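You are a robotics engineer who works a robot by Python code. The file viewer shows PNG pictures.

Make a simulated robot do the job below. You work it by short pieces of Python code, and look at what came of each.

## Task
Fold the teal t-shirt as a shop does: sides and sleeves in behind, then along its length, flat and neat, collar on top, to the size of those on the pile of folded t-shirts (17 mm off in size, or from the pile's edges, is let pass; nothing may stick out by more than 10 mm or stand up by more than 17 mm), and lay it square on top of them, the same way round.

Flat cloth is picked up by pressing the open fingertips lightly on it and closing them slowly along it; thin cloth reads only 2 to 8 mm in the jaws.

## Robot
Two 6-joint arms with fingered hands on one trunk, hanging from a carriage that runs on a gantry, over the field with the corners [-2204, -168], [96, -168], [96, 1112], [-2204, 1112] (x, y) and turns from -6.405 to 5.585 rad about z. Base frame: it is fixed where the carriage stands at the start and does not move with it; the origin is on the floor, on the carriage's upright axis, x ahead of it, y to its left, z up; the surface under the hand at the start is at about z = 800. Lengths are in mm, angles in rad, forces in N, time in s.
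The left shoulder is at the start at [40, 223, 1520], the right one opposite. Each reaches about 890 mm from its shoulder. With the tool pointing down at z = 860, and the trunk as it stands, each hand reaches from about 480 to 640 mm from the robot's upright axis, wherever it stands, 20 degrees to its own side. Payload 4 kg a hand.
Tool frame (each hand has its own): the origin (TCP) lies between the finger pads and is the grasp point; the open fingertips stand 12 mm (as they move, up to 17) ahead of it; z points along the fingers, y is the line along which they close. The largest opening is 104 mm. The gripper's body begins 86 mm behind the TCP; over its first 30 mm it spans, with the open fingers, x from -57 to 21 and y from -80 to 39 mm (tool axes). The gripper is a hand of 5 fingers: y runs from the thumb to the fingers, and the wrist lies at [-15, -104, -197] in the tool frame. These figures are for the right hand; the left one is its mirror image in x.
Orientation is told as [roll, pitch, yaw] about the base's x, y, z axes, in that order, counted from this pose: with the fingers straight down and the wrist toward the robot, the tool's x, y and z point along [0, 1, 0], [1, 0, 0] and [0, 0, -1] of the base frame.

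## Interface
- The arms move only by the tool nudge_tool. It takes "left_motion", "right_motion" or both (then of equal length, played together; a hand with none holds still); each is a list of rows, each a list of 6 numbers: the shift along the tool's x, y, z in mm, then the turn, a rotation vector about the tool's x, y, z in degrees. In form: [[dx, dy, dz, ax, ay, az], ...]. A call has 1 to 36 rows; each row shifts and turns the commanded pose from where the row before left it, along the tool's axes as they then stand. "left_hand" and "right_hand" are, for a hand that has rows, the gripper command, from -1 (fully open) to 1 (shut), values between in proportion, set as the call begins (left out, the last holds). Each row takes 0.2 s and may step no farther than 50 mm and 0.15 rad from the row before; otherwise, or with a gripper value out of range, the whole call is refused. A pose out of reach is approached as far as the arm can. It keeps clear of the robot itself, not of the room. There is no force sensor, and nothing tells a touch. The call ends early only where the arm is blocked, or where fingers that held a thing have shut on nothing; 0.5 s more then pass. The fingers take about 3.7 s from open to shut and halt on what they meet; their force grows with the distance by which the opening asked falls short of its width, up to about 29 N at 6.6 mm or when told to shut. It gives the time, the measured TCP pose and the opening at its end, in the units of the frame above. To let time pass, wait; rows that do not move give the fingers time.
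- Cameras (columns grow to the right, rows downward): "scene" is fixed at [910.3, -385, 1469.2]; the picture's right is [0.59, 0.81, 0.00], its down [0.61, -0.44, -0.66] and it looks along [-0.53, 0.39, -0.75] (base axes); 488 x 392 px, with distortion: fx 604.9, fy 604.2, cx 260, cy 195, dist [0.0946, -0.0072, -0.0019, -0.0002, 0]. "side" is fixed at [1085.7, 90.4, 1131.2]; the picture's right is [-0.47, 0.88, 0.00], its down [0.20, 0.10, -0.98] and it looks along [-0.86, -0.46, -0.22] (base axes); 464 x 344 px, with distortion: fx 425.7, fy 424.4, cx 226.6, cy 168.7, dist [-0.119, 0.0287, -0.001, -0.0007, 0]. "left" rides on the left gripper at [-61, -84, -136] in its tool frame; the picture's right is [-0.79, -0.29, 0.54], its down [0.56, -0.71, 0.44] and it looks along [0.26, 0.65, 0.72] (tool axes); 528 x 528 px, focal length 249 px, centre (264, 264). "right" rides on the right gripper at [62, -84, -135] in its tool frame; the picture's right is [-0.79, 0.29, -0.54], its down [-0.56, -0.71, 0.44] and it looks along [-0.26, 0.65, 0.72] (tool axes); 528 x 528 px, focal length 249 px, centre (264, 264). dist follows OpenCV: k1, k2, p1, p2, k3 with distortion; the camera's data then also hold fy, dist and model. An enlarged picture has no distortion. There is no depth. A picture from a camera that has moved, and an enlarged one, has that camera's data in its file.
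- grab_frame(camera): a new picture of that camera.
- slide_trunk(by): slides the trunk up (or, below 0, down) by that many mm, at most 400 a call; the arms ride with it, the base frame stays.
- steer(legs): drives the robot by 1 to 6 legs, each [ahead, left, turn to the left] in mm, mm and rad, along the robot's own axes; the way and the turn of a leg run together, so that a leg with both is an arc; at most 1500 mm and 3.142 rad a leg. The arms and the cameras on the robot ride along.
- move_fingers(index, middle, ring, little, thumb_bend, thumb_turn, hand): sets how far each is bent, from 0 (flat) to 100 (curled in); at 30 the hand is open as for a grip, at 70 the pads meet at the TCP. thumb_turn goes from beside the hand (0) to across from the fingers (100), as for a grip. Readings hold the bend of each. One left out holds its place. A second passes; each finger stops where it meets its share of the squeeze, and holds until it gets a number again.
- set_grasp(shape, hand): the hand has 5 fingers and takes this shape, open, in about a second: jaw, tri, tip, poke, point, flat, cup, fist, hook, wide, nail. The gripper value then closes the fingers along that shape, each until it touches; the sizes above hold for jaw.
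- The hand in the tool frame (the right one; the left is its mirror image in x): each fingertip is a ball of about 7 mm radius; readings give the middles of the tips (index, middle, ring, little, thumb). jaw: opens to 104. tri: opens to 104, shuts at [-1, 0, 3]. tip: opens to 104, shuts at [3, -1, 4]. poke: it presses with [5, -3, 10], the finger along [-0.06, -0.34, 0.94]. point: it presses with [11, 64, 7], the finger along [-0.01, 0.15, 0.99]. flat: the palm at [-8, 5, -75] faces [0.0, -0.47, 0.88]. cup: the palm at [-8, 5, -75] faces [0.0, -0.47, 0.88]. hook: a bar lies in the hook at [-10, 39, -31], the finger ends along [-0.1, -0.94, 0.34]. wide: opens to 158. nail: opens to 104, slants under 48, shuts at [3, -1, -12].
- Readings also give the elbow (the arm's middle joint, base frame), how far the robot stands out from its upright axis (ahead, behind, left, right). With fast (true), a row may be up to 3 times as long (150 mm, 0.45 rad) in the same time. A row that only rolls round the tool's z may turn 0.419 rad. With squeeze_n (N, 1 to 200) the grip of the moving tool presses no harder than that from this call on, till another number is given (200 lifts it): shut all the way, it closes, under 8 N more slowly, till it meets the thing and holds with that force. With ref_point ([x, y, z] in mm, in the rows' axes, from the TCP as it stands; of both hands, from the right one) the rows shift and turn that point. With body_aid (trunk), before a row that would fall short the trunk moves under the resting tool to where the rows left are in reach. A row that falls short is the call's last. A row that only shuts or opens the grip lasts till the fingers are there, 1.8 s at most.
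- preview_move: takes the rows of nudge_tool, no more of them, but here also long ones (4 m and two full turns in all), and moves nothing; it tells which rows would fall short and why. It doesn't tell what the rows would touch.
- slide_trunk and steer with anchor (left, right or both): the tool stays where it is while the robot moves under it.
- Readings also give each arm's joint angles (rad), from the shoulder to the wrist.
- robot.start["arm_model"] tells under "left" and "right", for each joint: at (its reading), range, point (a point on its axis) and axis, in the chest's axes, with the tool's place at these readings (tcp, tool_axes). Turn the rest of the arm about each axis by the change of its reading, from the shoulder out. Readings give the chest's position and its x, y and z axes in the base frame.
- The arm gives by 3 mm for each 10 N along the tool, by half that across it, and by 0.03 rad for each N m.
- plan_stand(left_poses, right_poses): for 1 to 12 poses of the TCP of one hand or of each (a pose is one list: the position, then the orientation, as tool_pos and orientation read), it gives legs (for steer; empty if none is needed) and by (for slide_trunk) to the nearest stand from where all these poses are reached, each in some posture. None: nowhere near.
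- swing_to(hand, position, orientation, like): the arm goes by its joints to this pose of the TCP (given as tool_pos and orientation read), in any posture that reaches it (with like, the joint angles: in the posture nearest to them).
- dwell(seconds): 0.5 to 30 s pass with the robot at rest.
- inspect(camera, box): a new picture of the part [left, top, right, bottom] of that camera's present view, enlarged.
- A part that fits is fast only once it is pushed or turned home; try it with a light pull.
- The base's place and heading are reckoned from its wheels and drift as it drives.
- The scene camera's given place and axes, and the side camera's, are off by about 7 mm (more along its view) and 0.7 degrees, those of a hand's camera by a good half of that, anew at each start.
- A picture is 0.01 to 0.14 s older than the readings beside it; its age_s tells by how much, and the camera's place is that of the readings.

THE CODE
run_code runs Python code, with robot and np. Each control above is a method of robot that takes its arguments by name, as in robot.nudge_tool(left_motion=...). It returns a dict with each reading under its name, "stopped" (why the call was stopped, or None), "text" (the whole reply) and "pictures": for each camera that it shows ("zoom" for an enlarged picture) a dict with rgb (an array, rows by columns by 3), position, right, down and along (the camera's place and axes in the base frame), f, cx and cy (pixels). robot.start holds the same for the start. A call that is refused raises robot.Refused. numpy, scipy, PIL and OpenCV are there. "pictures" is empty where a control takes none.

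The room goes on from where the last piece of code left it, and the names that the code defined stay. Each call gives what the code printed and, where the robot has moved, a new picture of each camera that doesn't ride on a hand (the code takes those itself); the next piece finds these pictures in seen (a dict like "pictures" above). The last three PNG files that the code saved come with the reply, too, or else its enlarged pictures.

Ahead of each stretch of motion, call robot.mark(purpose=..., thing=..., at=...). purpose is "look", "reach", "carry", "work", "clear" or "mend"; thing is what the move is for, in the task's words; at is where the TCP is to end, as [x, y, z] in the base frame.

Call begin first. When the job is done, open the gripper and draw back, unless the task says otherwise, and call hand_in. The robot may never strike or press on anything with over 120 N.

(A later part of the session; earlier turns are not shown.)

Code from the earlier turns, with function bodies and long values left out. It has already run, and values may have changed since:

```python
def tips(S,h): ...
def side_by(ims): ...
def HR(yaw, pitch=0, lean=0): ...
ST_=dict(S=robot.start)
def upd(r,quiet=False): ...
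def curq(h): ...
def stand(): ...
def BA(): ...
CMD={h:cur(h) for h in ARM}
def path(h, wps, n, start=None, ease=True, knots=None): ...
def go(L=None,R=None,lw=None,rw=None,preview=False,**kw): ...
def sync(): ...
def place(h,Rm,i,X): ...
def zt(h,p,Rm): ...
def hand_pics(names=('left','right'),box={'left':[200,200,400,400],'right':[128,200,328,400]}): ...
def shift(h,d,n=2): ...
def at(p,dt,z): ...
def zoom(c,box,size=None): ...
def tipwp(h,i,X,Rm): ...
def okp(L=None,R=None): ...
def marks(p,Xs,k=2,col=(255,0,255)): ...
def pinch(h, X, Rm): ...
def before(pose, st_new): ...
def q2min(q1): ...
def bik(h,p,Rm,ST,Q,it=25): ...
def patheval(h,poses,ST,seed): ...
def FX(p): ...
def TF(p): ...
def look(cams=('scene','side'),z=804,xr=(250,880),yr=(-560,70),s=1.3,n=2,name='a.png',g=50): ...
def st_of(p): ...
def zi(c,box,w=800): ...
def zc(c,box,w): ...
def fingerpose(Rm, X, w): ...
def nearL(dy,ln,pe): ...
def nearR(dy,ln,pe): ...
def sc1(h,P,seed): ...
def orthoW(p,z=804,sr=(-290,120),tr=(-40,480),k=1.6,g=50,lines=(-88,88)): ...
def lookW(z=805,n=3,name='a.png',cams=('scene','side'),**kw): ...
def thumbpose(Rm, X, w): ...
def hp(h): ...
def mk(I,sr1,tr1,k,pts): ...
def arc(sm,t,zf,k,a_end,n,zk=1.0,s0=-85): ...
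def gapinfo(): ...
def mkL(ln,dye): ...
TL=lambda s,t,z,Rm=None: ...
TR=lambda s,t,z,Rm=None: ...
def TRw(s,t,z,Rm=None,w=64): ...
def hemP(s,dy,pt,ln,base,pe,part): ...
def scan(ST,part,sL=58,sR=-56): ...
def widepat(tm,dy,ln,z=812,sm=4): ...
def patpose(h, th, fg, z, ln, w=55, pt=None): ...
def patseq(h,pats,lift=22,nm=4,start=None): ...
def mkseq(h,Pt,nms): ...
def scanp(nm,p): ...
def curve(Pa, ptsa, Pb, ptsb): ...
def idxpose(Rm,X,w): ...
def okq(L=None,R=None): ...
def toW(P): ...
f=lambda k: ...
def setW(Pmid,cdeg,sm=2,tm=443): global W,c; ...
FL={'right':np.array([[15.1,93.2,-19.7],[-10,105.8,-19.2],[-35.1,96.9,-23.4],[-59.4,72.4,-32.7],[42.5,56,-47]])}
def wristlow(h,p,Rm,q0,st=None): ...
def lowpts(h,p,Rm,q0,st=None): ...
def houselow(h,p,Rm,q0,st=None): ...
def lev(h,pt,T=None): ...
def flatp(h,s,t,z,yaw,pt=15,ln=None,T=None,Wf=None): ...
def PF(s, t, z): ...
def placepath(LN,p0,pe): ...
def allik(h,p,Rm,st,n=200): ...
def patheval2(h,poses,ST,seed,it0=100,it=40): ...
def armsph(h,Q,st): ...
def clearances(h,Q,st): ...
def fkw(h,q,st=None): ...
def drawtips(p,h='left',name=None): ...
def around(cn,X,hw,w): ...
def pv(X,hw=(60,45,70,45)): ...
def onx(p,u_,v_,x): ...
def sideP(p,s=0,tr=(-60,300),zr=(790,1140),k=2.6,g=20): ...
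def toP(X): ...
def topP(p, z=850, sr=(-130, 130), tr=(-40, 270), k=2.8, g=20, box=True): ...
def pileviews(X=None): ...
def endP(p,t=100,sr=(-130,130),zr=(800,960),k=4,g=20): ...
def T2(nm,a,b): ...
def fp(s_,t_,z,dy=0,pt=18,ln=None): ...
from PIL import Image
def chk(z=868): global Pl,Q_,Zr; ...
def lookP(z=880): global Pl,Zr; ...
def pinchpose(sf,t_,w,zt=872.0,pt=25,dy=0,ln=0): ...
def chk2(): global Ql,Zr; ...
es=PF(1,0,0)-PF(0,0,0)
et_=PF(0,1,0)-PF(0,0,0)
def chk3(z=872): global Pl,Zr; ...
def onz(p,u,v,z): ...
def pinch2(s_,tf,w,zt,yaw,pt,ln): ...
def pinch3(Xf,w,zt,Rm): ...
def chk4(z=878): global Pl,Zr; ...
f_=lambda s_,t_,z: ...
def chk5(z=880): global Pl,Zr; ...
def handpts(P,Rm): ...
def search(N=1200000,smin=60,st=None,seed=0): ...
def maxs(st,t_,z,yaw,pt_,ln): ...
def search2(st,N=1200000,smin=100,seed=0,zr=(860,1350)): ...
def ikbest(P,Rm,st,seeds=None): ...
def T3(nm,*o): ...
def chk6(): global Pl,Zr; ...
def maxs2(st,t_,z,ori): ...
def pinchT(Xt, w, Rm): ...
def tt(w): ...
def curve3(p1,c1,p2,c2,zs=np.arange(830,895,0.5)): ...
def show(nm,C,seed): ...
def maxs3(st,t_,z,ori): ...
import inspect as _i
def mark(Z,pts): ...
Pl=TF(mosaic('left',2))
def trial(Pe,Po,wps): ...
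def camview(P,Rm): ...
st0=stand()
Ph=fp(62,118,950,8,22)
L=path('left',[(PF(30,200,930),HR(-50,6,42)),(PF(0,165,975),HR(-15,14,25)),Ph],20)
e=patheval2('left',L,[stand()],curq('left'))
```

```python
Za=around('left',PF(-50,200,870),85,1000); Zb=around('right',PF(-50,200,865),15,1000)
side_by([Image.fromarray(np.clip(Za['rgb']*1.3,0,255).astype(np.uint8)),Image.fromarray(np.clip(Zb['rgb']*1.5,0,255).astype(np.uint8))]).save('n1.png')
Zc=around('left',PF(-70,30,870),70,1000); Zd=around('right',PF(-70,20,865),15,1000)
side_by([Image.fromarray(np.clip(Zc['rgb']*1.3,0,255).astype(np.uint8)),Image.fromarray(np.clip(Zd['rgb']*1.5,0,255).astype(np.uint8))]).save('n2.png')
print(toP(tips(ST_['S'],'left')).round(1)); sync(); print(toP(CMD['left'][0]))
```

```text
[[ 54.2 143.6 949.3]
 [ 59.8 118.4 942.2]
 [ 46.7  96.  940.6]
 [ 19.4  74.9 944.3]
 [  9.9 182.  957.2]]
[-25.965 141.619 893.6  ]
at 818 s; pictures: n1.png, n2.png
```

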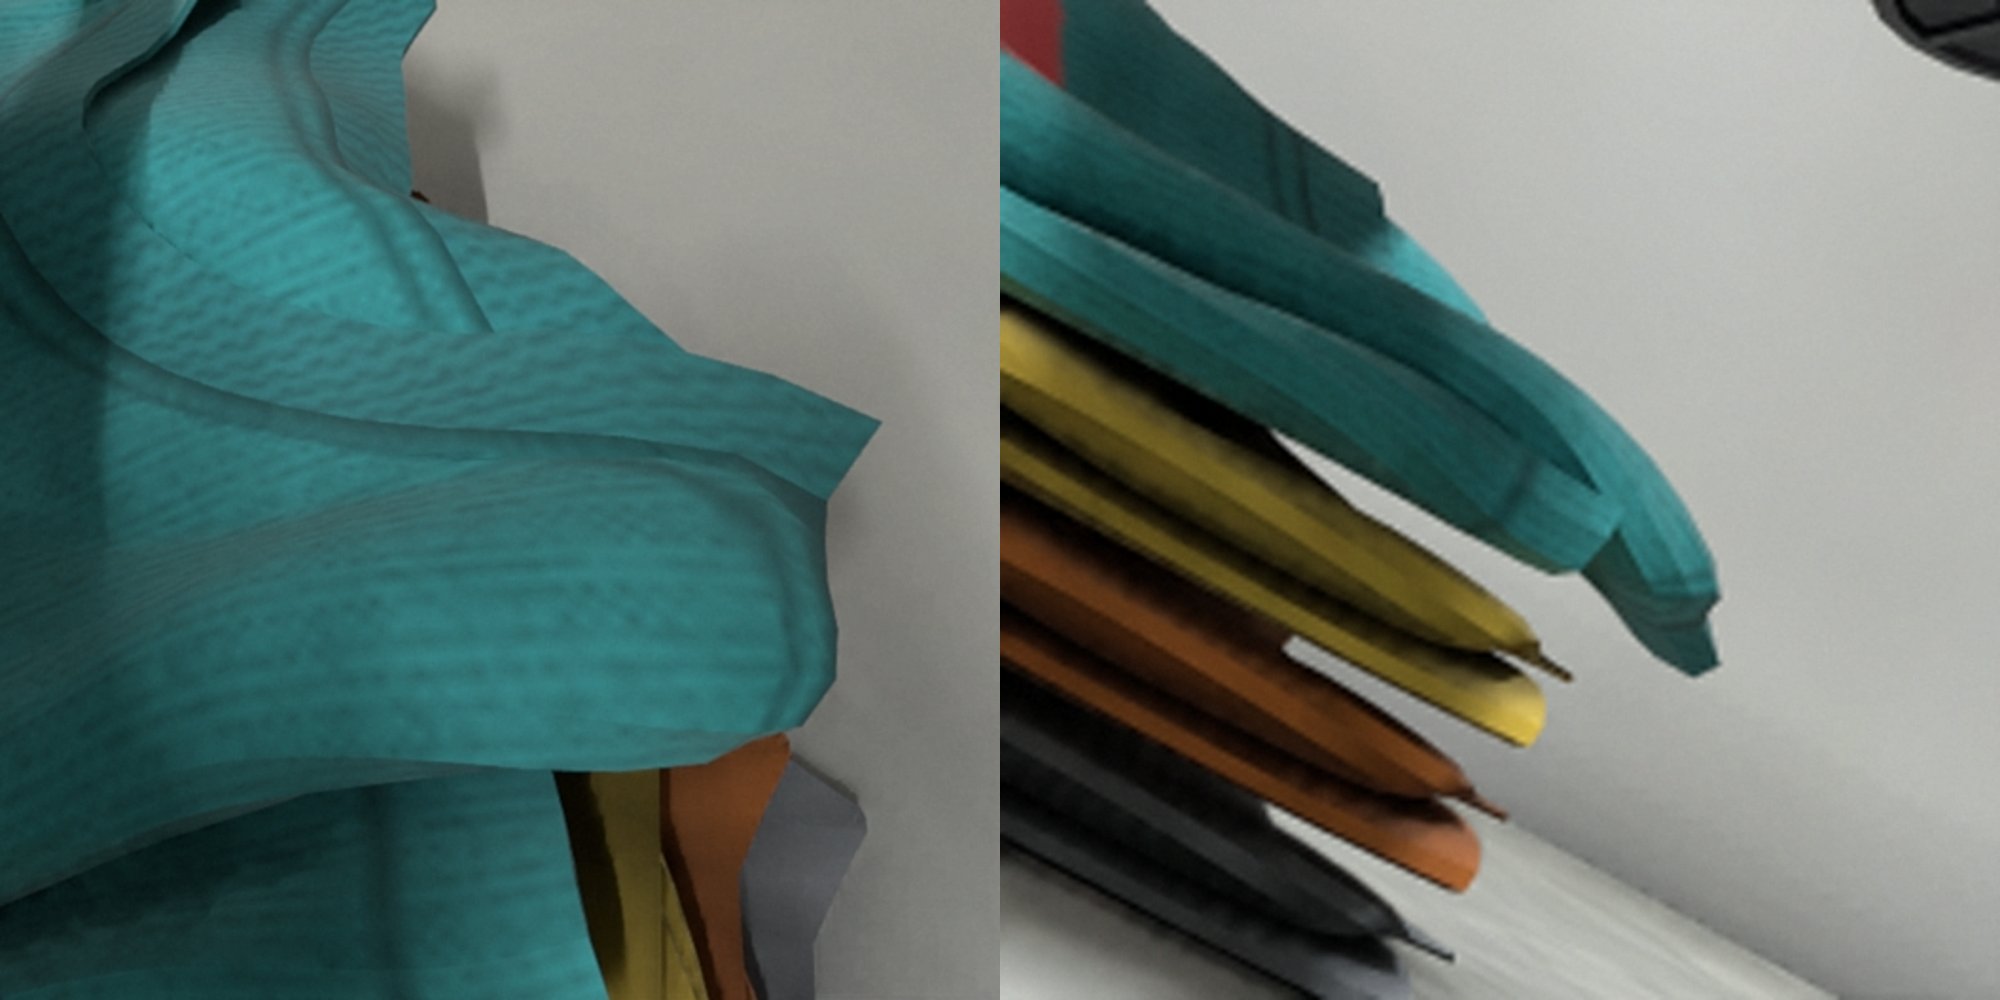

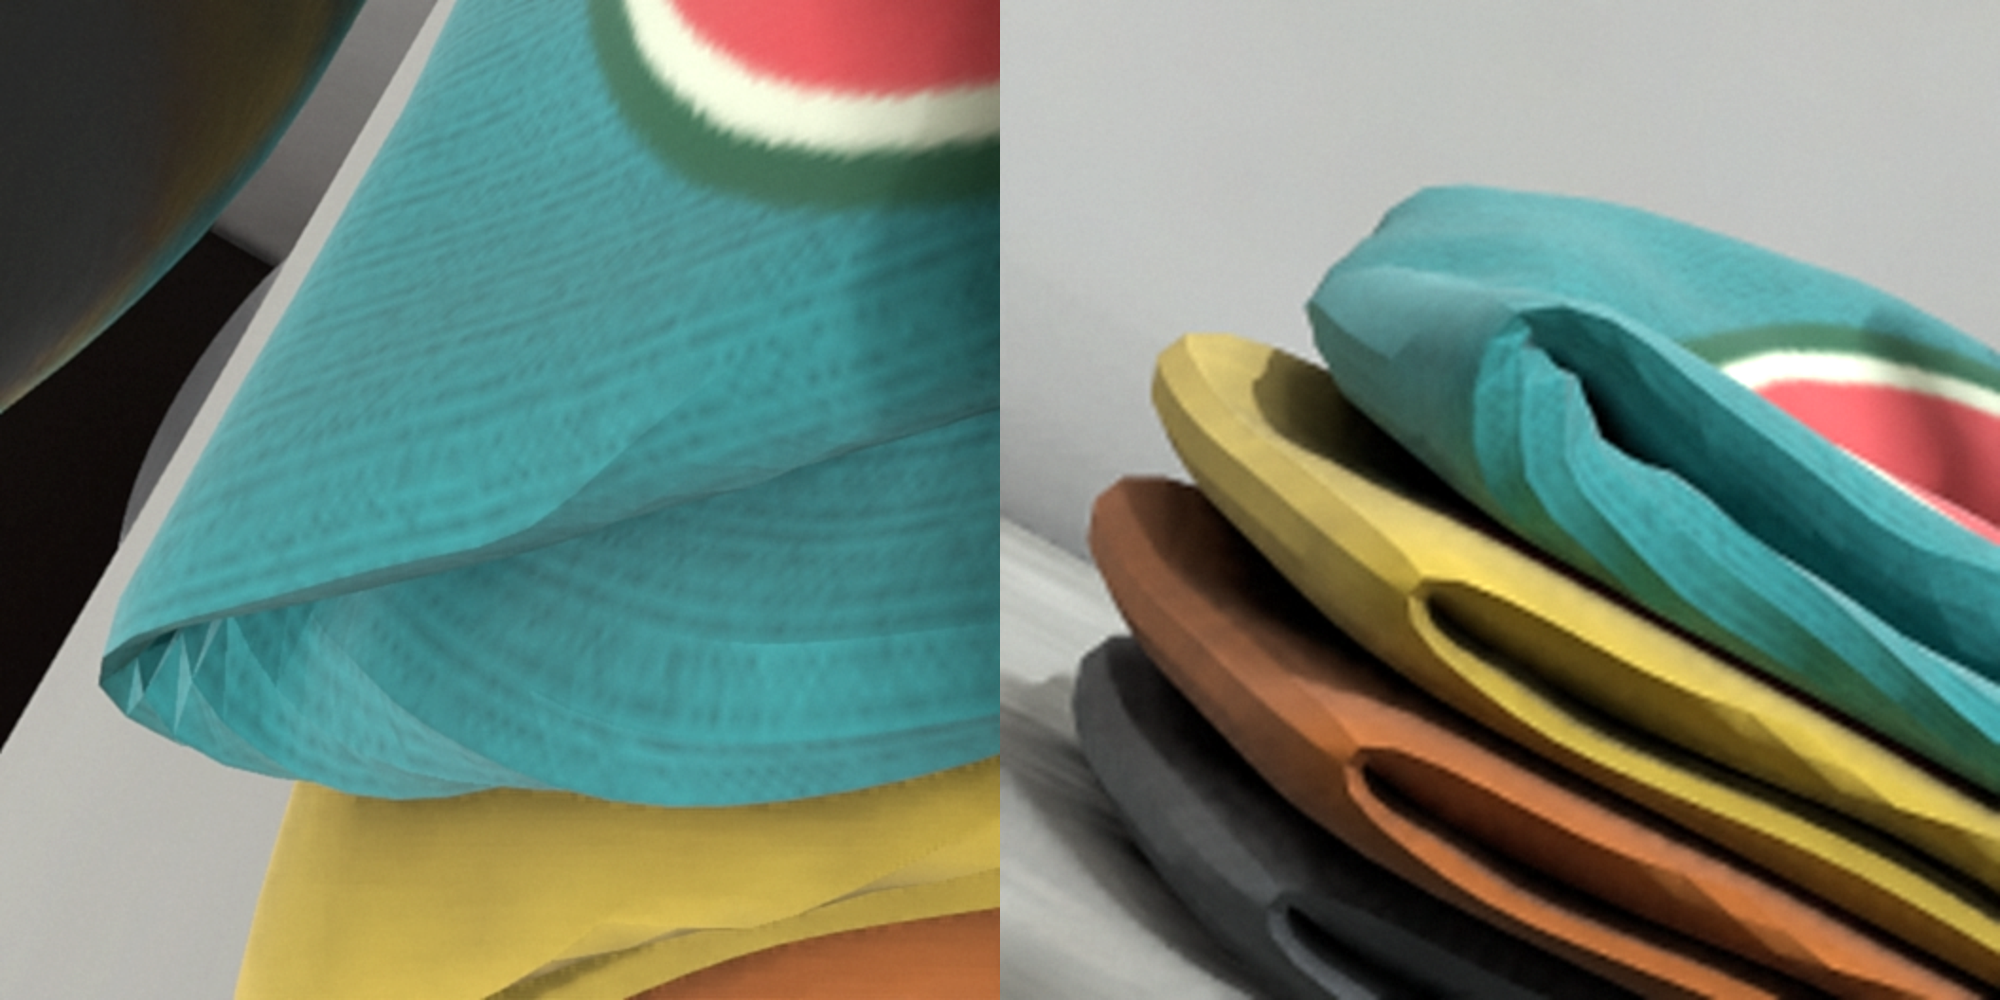

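```python
T3('near collar tip',(Za,882,422),(Zb,718,665))
T3('near collar base',(Za,828,498),(Zb,705,612))
T3('near shoulder',(Za,810,722),(Zb,685,615))
T3('hem corner top',(Za,600,980),(Zb,620,515))
T3('near fold corner',(Zc,100,680),(Zd,515,320))
T3('orange tip',(Za,788,745),(Zb,505,820))
T3('gray tip',(Za,865,815),(Zb,455,960))
T3('near side t~90',(Zc,530,525),(Zd,640,335))
Pn=Pl
for nm,(u,v),z in (('yellow hem corner',(728,772),840),('yellow fold corner',(214,886),848),('teal hem corner',(680,712),862)):
    print(nm,onz(Pl,u*1056/900,v*1056/900,z))
print('top half near edge',[onz(Zc,u,v,882).tolist() for u,v in ((300,600),(530,525),(990,410))],[onz(Za,u,v,878).tolist() for u,v in ((10,900),(330,795),(700,765))])
```

```text
near collar tip [-49.2 234.6 860.4] [1.7 1.7]
near collar base [-59.  225.9 866.6] [1.3 1.3]
near shoulder [-77.3 215.8 866.3] [1.9 1.9]
hem corner top [-95.5 194.5 875.2] [1.7 1.7]
near fold corner [-87.1   6.6 888.5] [2.2 2.2]
orange tip [-57.4 213.9 828.7] [1.8 1.8]
gray tip [-55.3 217.5 807.9] [1.9 1.9]
near side t~90 [-72.2  31.  881.5] [11.8 11.8]
yellow hem corner [-99.4 193.7 840. ]
yellow fold corner [-106.6  -11.2  848. ]
teal hem corner [-92.2 190.8 862. ]
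top half near edge [[-80.2, 19.5, 882.0], [-80.1, 51.7, 882.0], [-82.7, 105.8, 882.0]] [[-77.4, 147.2, 878.0], [-77.2, 178.2, 878.0], [-83.8, 205.6, 878.0]]
at 818 s; pictures: none, as the robot has not moved
```

```python
Ze=around('left',PF(-98,15,850),45,900); Zf=around('left',PF(-98,195,845),50,900)
side_by([Image.fromarray(np.clip(Ze['rgb']*1.2,0,255).astype(np.uint8)),Image.fromarray(np.clip(Zf['rgb']*1.3,0,255).astype(np.uint8))]).save('n1.png')
```

```text
at 818 s; pictures: n1.png
```

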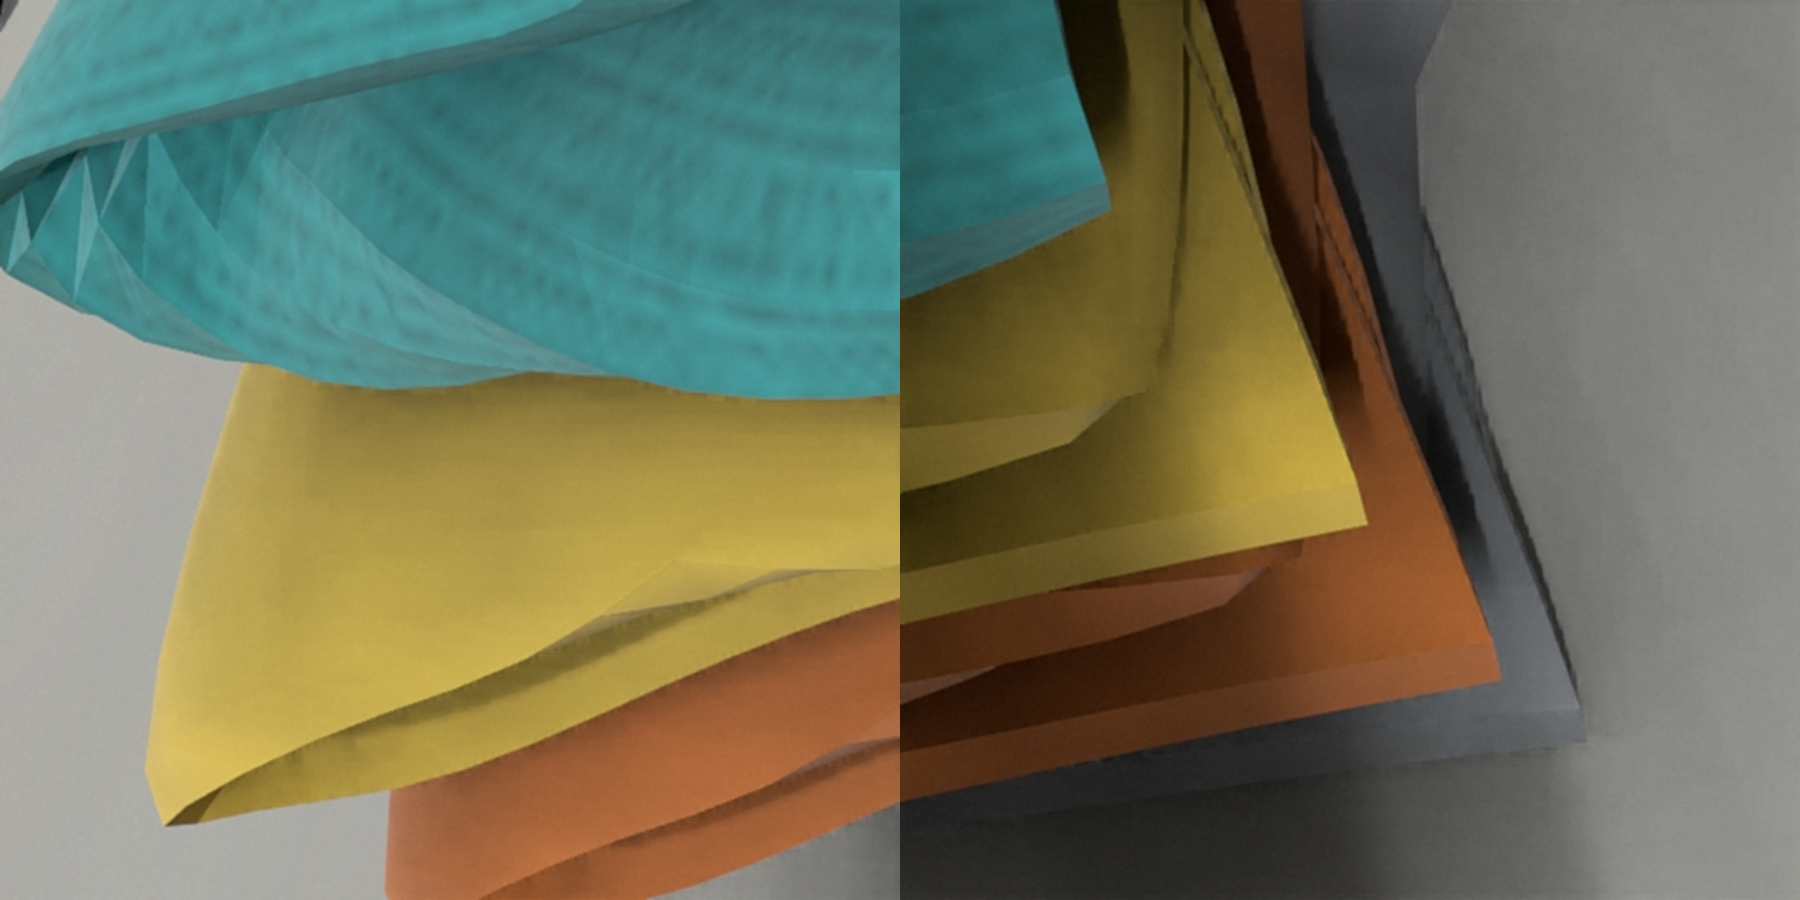

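```python
T3('yellow near fold corner',(Ze,165,822),(Zd,410,598))
T3('yellow hem corner',(Zf,466,515),(Zb,543,715))
T3('orange hem corner',(Zf,598,675),(Zb,478,860))
T3('teal hem corner',(Zf,210,205),(Zb,600,545))
print('yellow shoulder',onz(Zf,245,392,850),onz(Zf,170,442,848))
print('yellow fold edge',onz(Ze,245,368,853),onz(Ze,165,640,851),onz(Ze,147,770,851))
print('teal hem edge near',[onz(Ze,u,v,866).tolist() for u,v in ((400,388),(780,400))], onz(Ze,150,342,876))
```

```text
yellow near fold corner [-110.1    4.3  855.6] [2.9 2.9]
yellow hem corner [-101.8  195.8  847.6] [1.2 1.2]
orange hem corner [-102.7  196.6  826.7] [1.3 1.3]
teal hem corner [-96.3 193.6 870.5] [1.7 1.7]
yellow shoulder [-95.3 187.2 850. ] [-96.  182.3 848. ]
yellow fold edge [-82.1 -15.4 853. ] [-97.4 -15.8 851. ] [-104.6  -12.1  851. ]
teal hem edge near [[-92.0, 24.0, 866.0], [-97.7, 61.9, 866.0]] [-90.    8.7 876. ]
at 818 s; pictures: none, as the robot has not moved
```

```python
q0=curq('left')
for yaw in (12,25,38):
  for pt in (25,40,50):
    row=[]
    for ln in (0,12,25):
        Rm=HR(yaw,pt,ln); P,_=pinchT((-84,38,880),26,Rm)
        Lq=path('left',[(PF(-60,100,950),HR(18,25,ln/2)),(P+[0,0,30],Rm),(P,Rm),(P-12*es-18*et_,Rm)],16)
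        e=patheval2('left',Lq,[stand()],q0); H=toP(handpts(P,Rm))
        row.append('%s sv%3.0f mg%.2f cam%s'%(e['ok'][0],e['sv'][0],e['marg'][0],H[-3].round(0).astype(int).tolist()))
    print(yaw,pt,' | '.join(row))
```

```text
12 25 False sv  2 mg0.23 cam[-200, 98, 980] | False sv  4 mg0.16 cam[-193, 126, 965] | False sv  0 mg0.32 cam[-184, 151, 945]
12 40 False sv  2 mg0.09 cam[-222, 98, 946] | False sv  3 mg0.27 cam[-212, 126, 934] | False sv  3 mg0.25 cam[-197, 151, 917]
12 50 False sv  2 mg0.00 cam[-231, 98, 921] | False sv  2 mg0.11 cam[-219, 126, 911] | True sv  0 mg0.28 cam[-202, 151, 897]
25 25 False sv 16 mg0.10 cam[-183, 123, 980] | False sv  0 mg0.19 cam[-171, 148, 965] | True sv 21 mg0.20 cam[-156, 171, 945]
25 40 False sv  4 mg0.17 cam[-205, 127, 946] | False sv  1 mg0.22 cam[-189, 152, 934] | True sv 27 mg0.20 cam[-169, 174, 917]
25 50 False sv  0 mg0.12 cam[-214, 130, 921] | False sv  0 mg0.24 cam[-196, 154, 911] | True sv 27 mg0.22 cam[-173, 175, 897]
38 25 False sv  5 mg0.09 cam[-162, 143, 980] | False sv  3 mg0.17 cam[-144, 165, 965] | True sv 26 mg0.13 cam[-124, 184, 945]
38 40 False sv  3 mg0.17 cam[-182, 152, 946] | False sv  0 mg0.15 cam[-160, 173, 934] | True sv 26 mg0.15 cam[-136, 189, 917]
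38 50 False sv  0 mg0.20 cam[-190, 156, 921] | False sv  0 mg0.17 cam[-167, 176, 911] | True sv 26 mg0.18 cam[-140, 191, 897]
at 818 s; pictures: none, as the robot has not moved
```

```python
Re=HR(26,38,25); w0=28
Pg,_=pinchT((-82,38,879),w0,Re)
print(toP(Pg).round(1),toP(Pg+tt(w0)@Re.T)[[0,1,3]].round(1).tolist(),toP(Pg+Re@[0,-w0/2,0]+tt(0)@Re.T)[[0,1,3]].round(1).tolist())
Ph=(Pg-22*es+[0,0,68],Re)
L=path('left',[(PF(-50,110,925),HR(23,28,12)),Ph],12)
e=patheval2('left',L,[stand()],curq('left')); print(e['ok'],e['sv'].round(0),e['marg'].round(2),e['Q'][-1,0].round(2))
print('lowest flat tip on the way',min((p+FL['left']@Rm.T)[:,2].min() for p,Rm in L),'open tri tips',toP(Ph[0]+tt(104)@Re.T).round(0).tolist())
robot.mark(purpose='mend',thing="teal t-shirt: near edge of the top half, to square it",at=Pg.round(1).tolist())
if e['ok'][0] and e['sv'][0]>8 and okp(L):
    r=go(L)
    r=upd(robot.set_grasp(shape='tri',hand='left'),True)
    P1=(Pg-20*es+[0,0,22],Re)
    L=path('left',[(Ph[0]+[0,0,-8],Re),P1],11,knots=[0,0.5,1])
    if okp(L):
        r=go(L,lw=w0+1)
        X=PF(-82,40,882)
        Za=around('left',X,70,900); Zb=around('right',X,16,900)
        side_by([Image.fromarray(np.clip(Za['rgb']*1.3,0,255).astype(np.uint8)),Image.fromarray(np.clip(Zb['rgb']*1.4,0,255).astype(np.uint8))]).save('n1.png'); print(toP(tips(r,'left')).round(1))
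```

```text
[-66.4  35.3 895. ] [[-45.0, 35.0, 902.5], [-53.2, 20.8, 909.1], [-82.0, 38.0, 879.0]] [[-67.1, 39.2, 885.7], [-74.6, 26.0, 891.8], [-82.0, 38.0, 879.0]]
[ True] [36.] [0.09] [ 0.03  1.09  1.39 -0.24 -1.92  1.35]
lowest flat tip on the way 956.1273402930773 open tri tips [[-36.0, 31.0, 993.0], [-46.0, 14.0, 1000.0], [-58.0, -2.0, 1010.0], [-133.0, 45.0, 924.0]]
t 820.9 stopped None base [96.5, -160.9, -1.291] chest [96.5, -163.9, 1170.6] hd -73.81
  left [940.8, -203.7, 963.1] [ 24.7 -38.1  26.4] w 0.0 q [ 0.04  1.09  1.39 -0.25 -1.92  1.35]
  right [90.7, -278.3, 860.9] [ 10.8 -35.9 -10.7] w 96.0 q [-1.06  0.24  2.46 -1.68  1.04  1.68]
   left meas-cmd [-0.3 -0.4  0.1] [-0.2 -0.2  0.2] tips [[1010.1, -196.6, 1035.0], [1003.2, -171.3, 1046.5], [979.3, -160.3, 1051.4], [991.5, -242.1, 1017.7]]
t 826.2 stopped None base [96.5, -160.9, -1.291] chest [96.4, -164.1, 1170.6] hd -73.81
  left [942.5, -203.3, 916.5] [ 24.7 -38.   26.4] w 29.1 q [ 0.06  0.99  1.29 -0.35 -1.84  1.38]
  right [90.6, -278.6, 860.9] [ 10.8 -35.9 -10.7] w 96.0 q [-1.06  0.24  2.46 -1.68  1.04  1.68]
   left meas-cmd [-0.6 -0.4 -0.5] [-0.2 -0.1  0.2] tips [[963.4, -198.7, 924.0], [952.9, -185.2, 930.0], [903.6, -222.0, 960.1], [927.5, -209.2, 901.1]]
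[[ -65.6   35.5  924. ]
 [ -73.    20.1  930. ]
 [-129.1   45.5  960.1]
 [-141.2   36.7  968.8]
 [-103.    38.2  901.1]]
at 826 s; pictures: scene, side, n1.png
```

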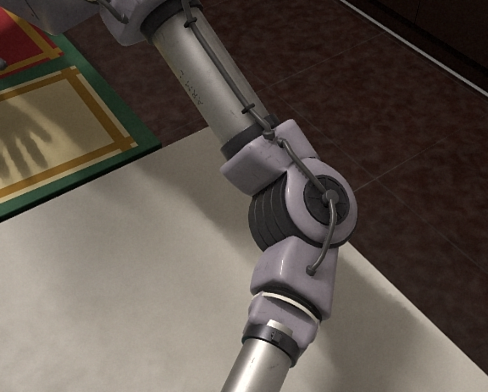

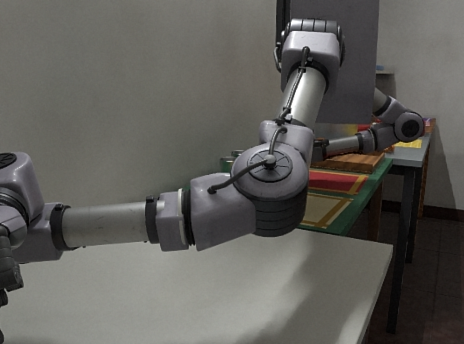

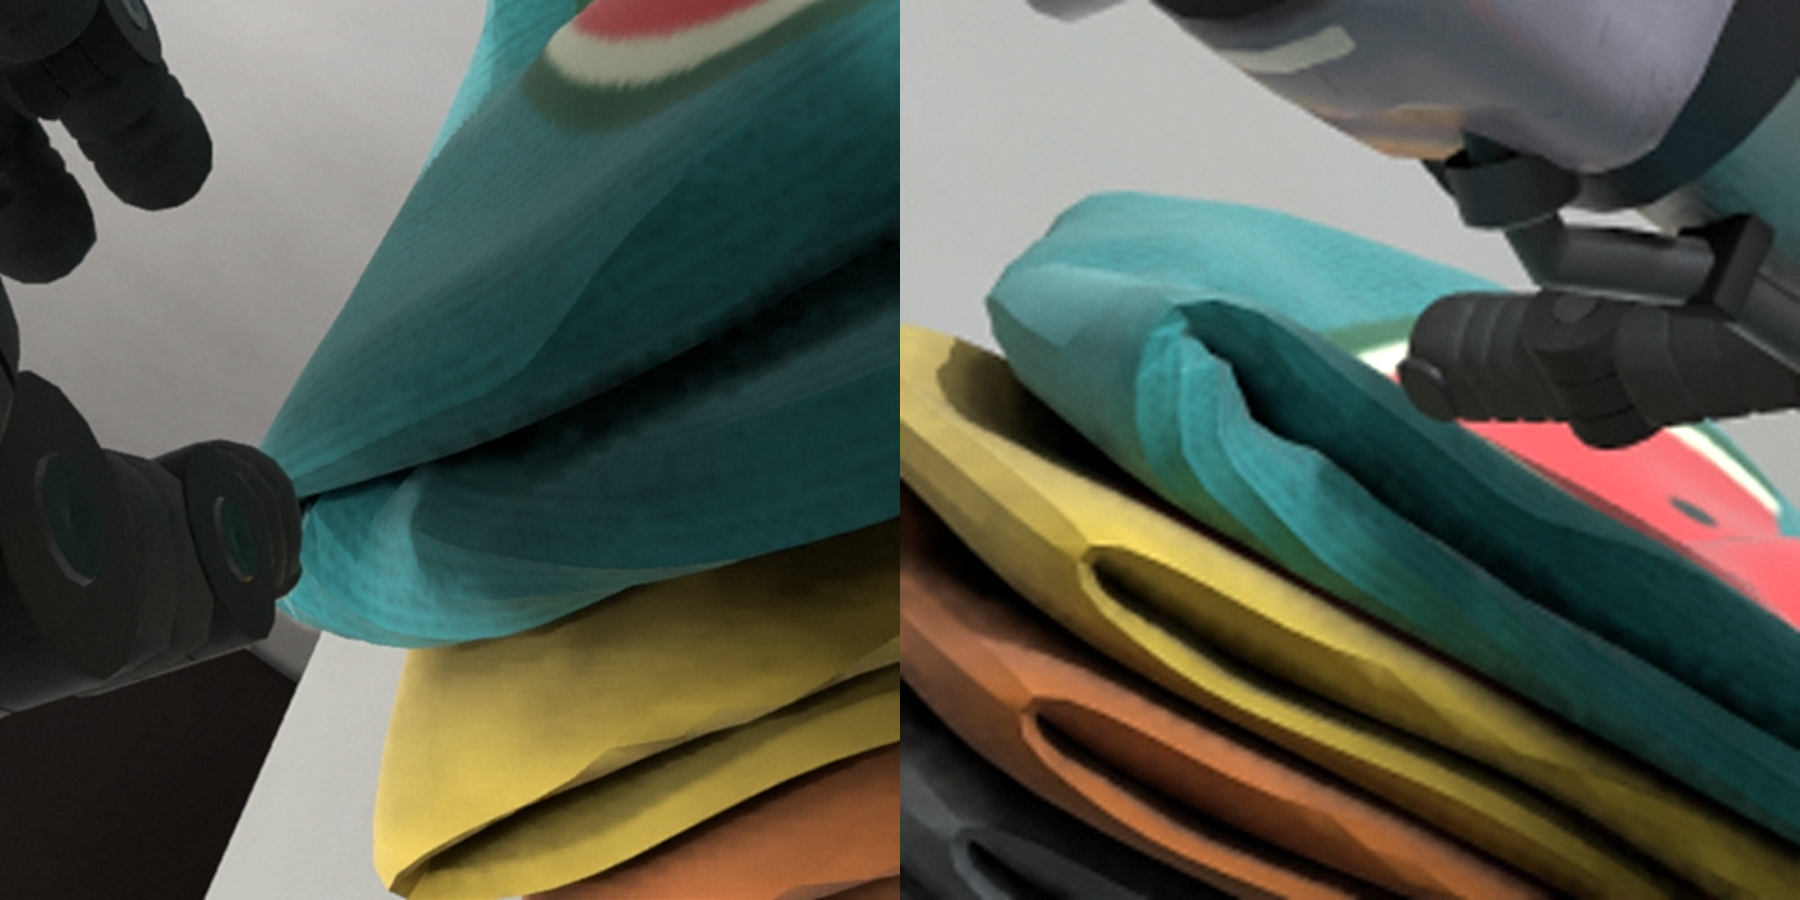

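```python
T3('kink',(Za,523,370),(Zc,530,525),(Zb,640,520))
T3('kink LR',(Za,523,370),(Zb,640,520))
T3('kink LL',(Za,523,370),(Zc,530,525))
T3('hem bump',(Za,420,468),(Zb,352,425))
T3('hem ledge',(Za,415,535),(Zb,405,450))
T3('yellow corner',(Za,392,888),(Zb,182,568),(Ze,165,822))
T3('yellow kink',(Za,650,712),(Ze,680,562))
```

```text
kink [-85.2  62.1 887.4] [0.9 1.9 2.5]
kink LR [-86.3  62.7 886.8] [1.6 1.6]
kink LL [-82.9  58.2 886.5] [0.2 0.2]
hem bump [-75.3  25.1 878.2] [0.5 0.5]
hem ledge [-87.2  30.5 879. ] [0.4 0.4]
yellow corner [-110.3    4.6  856.2] [1.5 4.  2.5]
yellow kink [-102.7   50.7  861. ] [0. 0.]
at 826 s; pictures: none, as the robot has not moved
```

```python
Pg,_=pinchT((-79,39,880),w0,Re)
L=path('left',[(Pg-21*es+[0,0,3],Re),(Pg,Re)],8)
if okp(L):
    r=go(L)
    Za=around('left',X,60,900); Zb=around('right',X,16,900)
    side_by([Image.fromarray(np.clip(Za['rgb']*1.4,0,255).astype(np.uint8)),Image.fromarray(np.clip(Zb['rgb']*1.4,0,255).astype(np.uint8))]).save('n1.png'); print(toP(tips(r,'left')).round(1))
```

```text
t 828.1 stopped None base [96.5, -160.9, -1.291] chest [96.5, -164.1, 1170.6] hd -73.81
  left [965.5, -199.5, 895.3] [ 24.8 -37.8  26.4] w 29.1 q [ 0.15  0.93  1.13 -0.42 -1.71  1.38]
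  right [90.7, -278.5, 860.9] [ 10.8 -35.9 -10.7] w 96.0 q [-1.06  0.24  2.46 -1.68  1.04  1.68]
   left meas-cmd [-0.2 -0.5 -0.7] [-0.2  0.1  0.3] tips [[986.5, -194.9, 902.7], [975.9, -181.4, 908.8], [926.7, -218.2, 939.0], [950.5, -205.4, 880.0]]
[[ -42.3   36.7  902.7]
 [ -49.7   21.3  908.8]
 [-105.7   46.8  939. ]
 [-117.8   38.   947.8]
 [ -79.7   39.4  880. ]]
at 828 s; pictures: scene, side, n1.png
```

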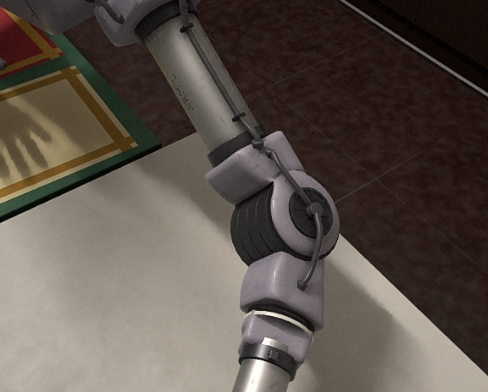

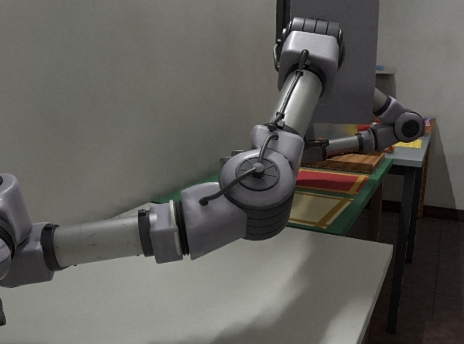

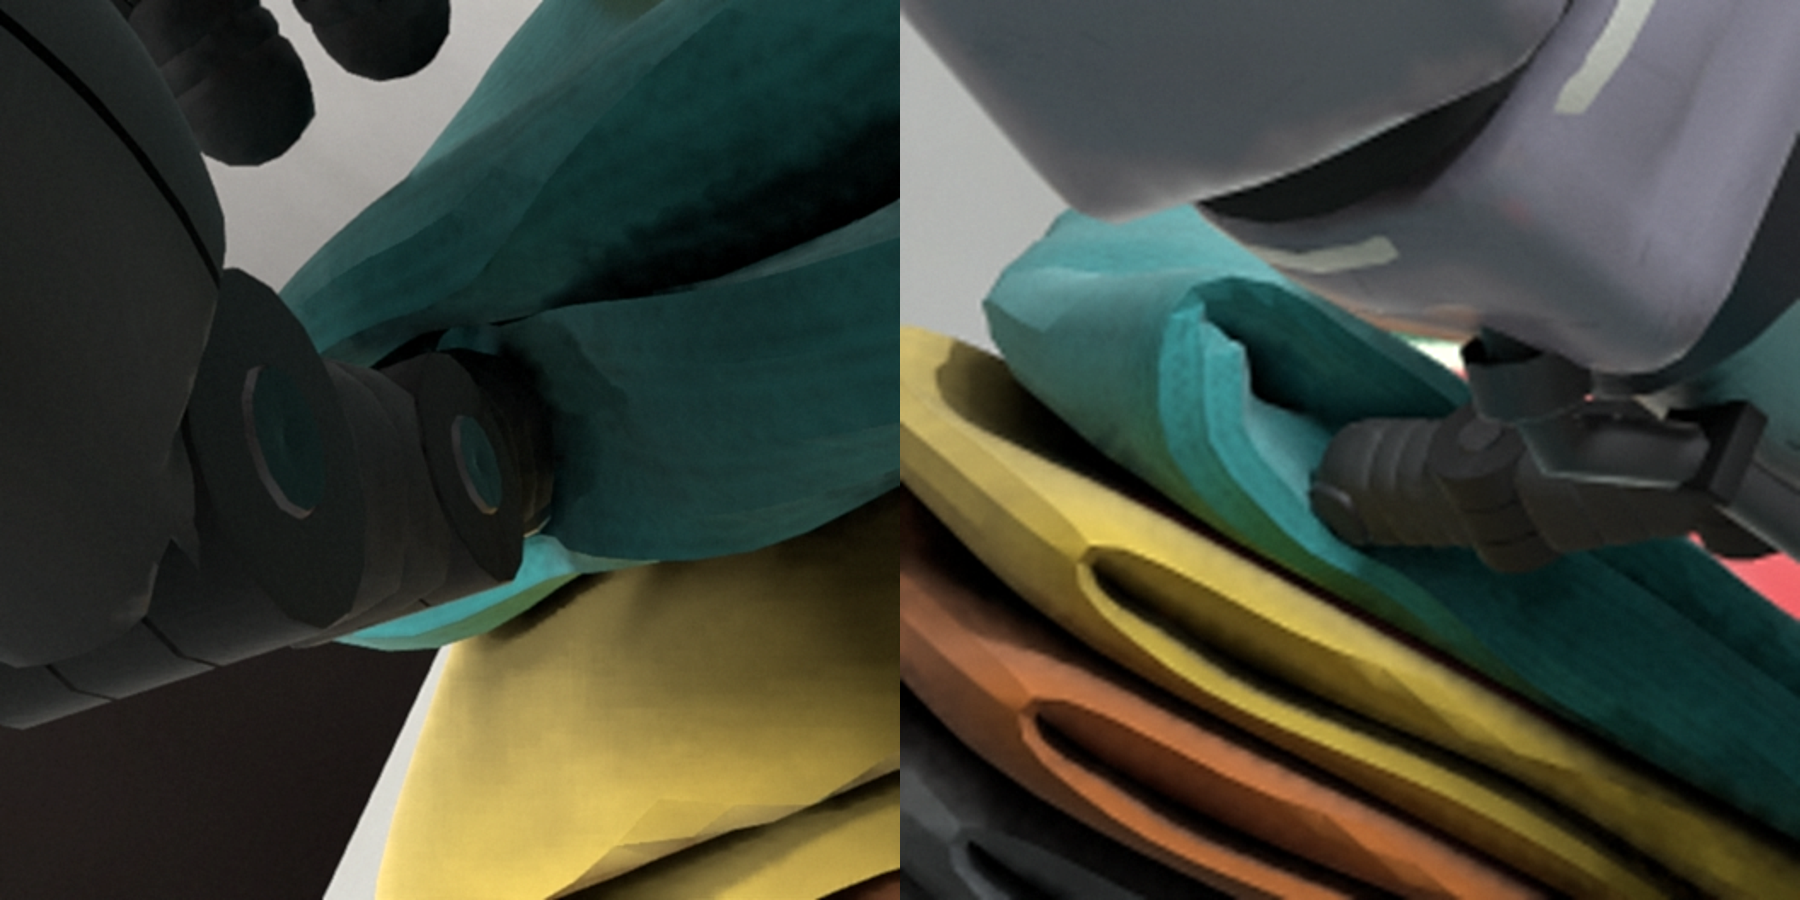

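```python
print(onz(Za,440,305,892),onz(Za,440,305,888),onz(Za,540,185,890))
P2=Pg+Re@np.array([0,-7,0])+[0,0,1]
print(toP(P2+tt(0)@Re.T)[[0,1,3]].round(1).tolist())
L=path('left',[(P2,Re)],6,ease=False)+[(P2,Re)]*3
if okp(L):
    r=go(L,lw=0); gapinfo()
    Za=around('left',X,60,900); Zb=around('right',X,16,900)
    side_by([Image.fromarray(np.clip(Za['rgb']*1.4,0,255).astype(np.uint8)),Image.fromarray(np.clip(Zb['rgb']*1.4,0,255).astype(np.uint8))]).save('n1.png'); print(toP(tips(r,'left')).round(1))
```

```text
[-80.   53.9 892. ] [-69.9  38.9 888. ] [-68.9  59.7 890. ]
[[-58.7, 38.9, 892.0], [-66.2, 25.7, 898.1], [-73.6, 37.7, 885.3]]
t 830.4 stopped None base [96.5, -160.9, -1.291] chest [96.4, -164.0, 1170.6] hd -73.81
  left [960.7, -201.6, 892.6] [ 24.7 -38.   26.4] w 0.0 q [ 0.14  0.92  1.14 -0.42 -1.72  1.39]
  right [90.6, -278.5, 860.9] [ 10.8 -35.9 -10.7] w 96.0 q [-1.06  0.24  2.46 -1.68  1.04  1.68]
   left meas-cmd [-0.1 -0.2 -0.1] [-0.2 -0.1  0.2] tips [[969.2, -200.6, 890.9], [956.6, -190.9, 893.5], [920.7, -223.8, 940.4], [954.1, -202.6, 882.7]]
left thumb-index 17.3 thumb-middle 16.1 0.0
right thumb-index 50.6 thumb-middle 74.8 96.0
[[ -60.4   38.7  890.9]
 [ -70.7   26.5  893.5]
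 [-112.8   51.   940.4]
 [-125.5   41.3  947.9]
 [ -75.6   37.4  882.7]]
at 830 s; pictures: scene, side, n1.png
```

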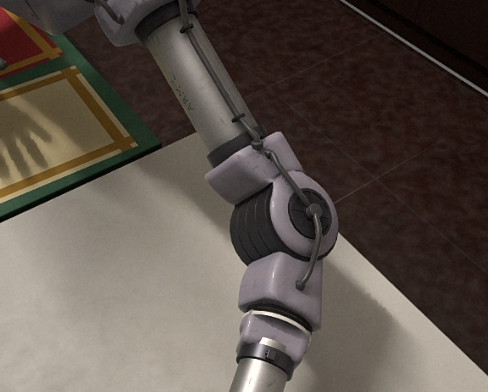

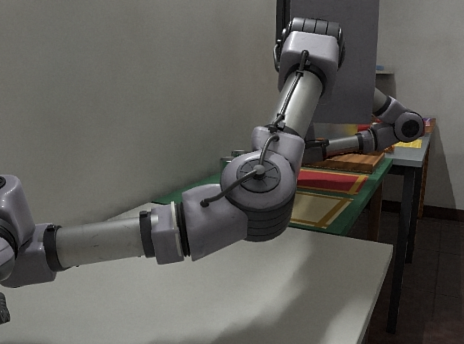

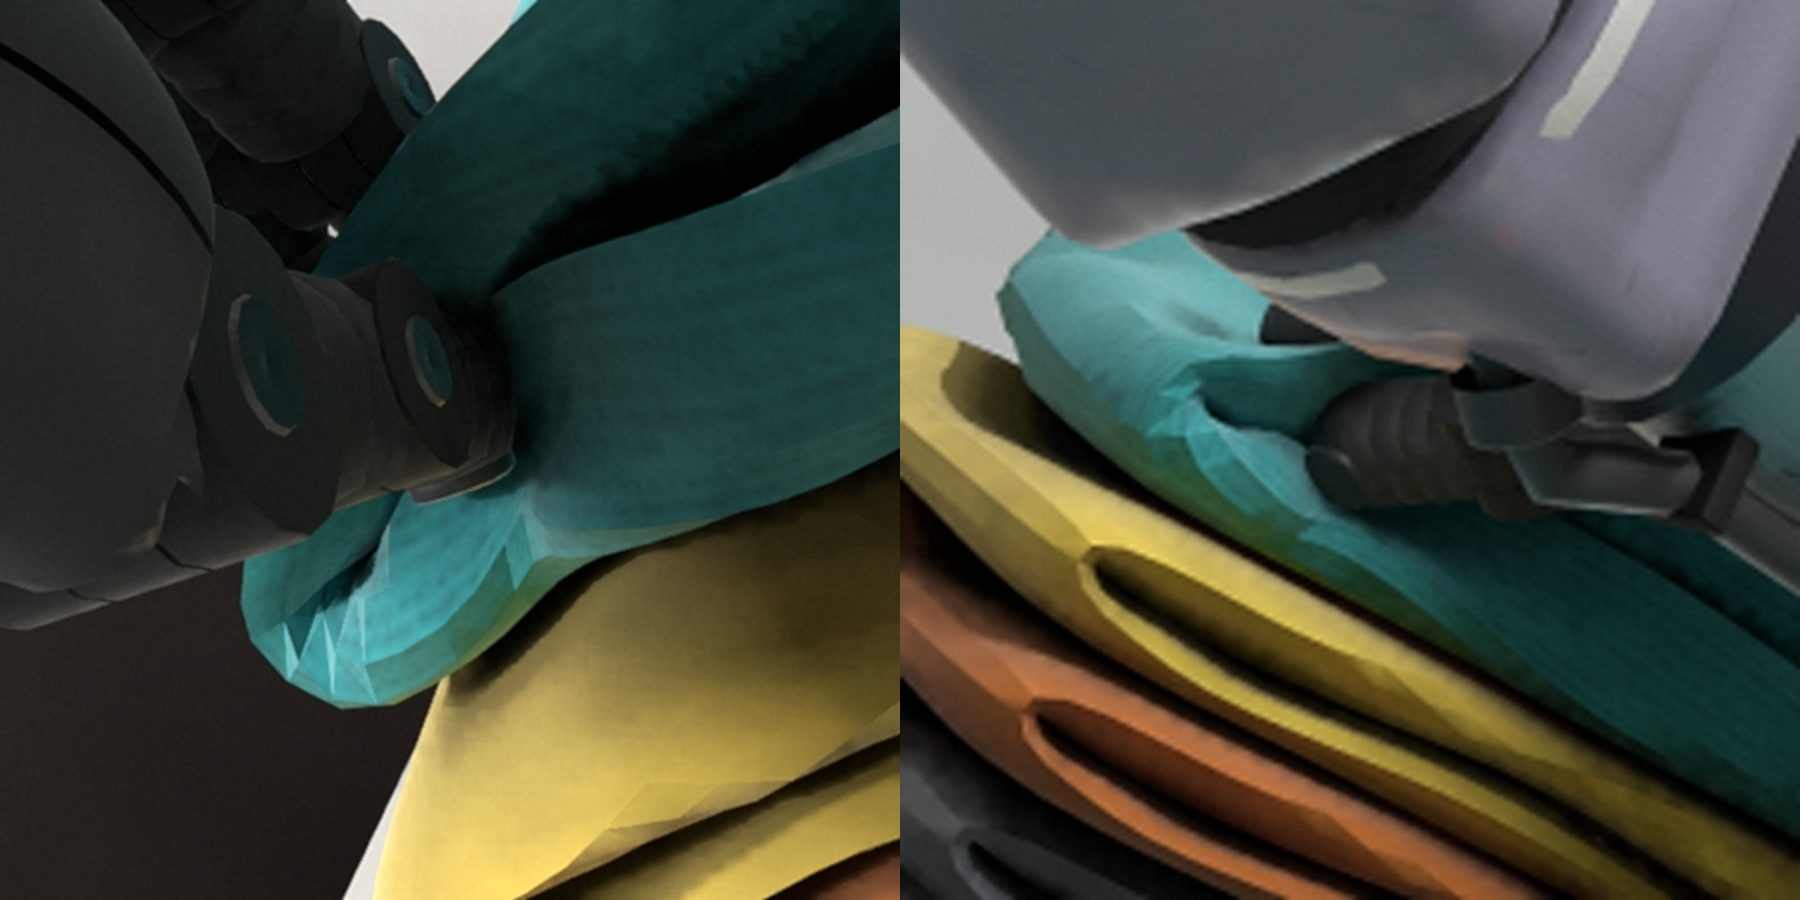

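```python
P3=P2-13*es-17*et_+[0,0,3]
robot.mark(purpose='mend',thing="teal t-shirt: draw the top half square on the pile",at=P3.round(1).tolist())
L=path('left',[(P3,Re)],7)
if okp(L):
    r=go(L); gapinfo(); lookP(880)
```

```text
t 832.2 stopped None base [96.5, -160.9, -1.291] chest [96.4, -163.9, 1170.6] hd -73.81
  left [943.7, -187.8, 895.0] [ 24.7 -38.   26.3] w 0.0 q [-0.01  1.    1.29 -0.3  -1.81  1.45]
  right [90.6, -278.4, 860.9] [ 10.8 -35.9 -10.7] w 96.0 q [-1.06  0.24  2.46 -1.68  1.04  1.68]
   left meas-cmd [-0.8 -0.3 -0.7] [-0.2 -0.1  0.1] tips [[952.2, -186.9, 893.3], [939.6, -177.1, 895.9], [902.6, -211.3, 948.6], [937.5, -188.2, 886.3]]
left thumb-index 16.4 thumb-middle 14.8 0.0
right thumb-index 50.6 thumb-middle 74.8 96.0
[-181.944  161.562  924.47 ]
at 832 s; pictures: scene, side, n1.png, n2.png
```

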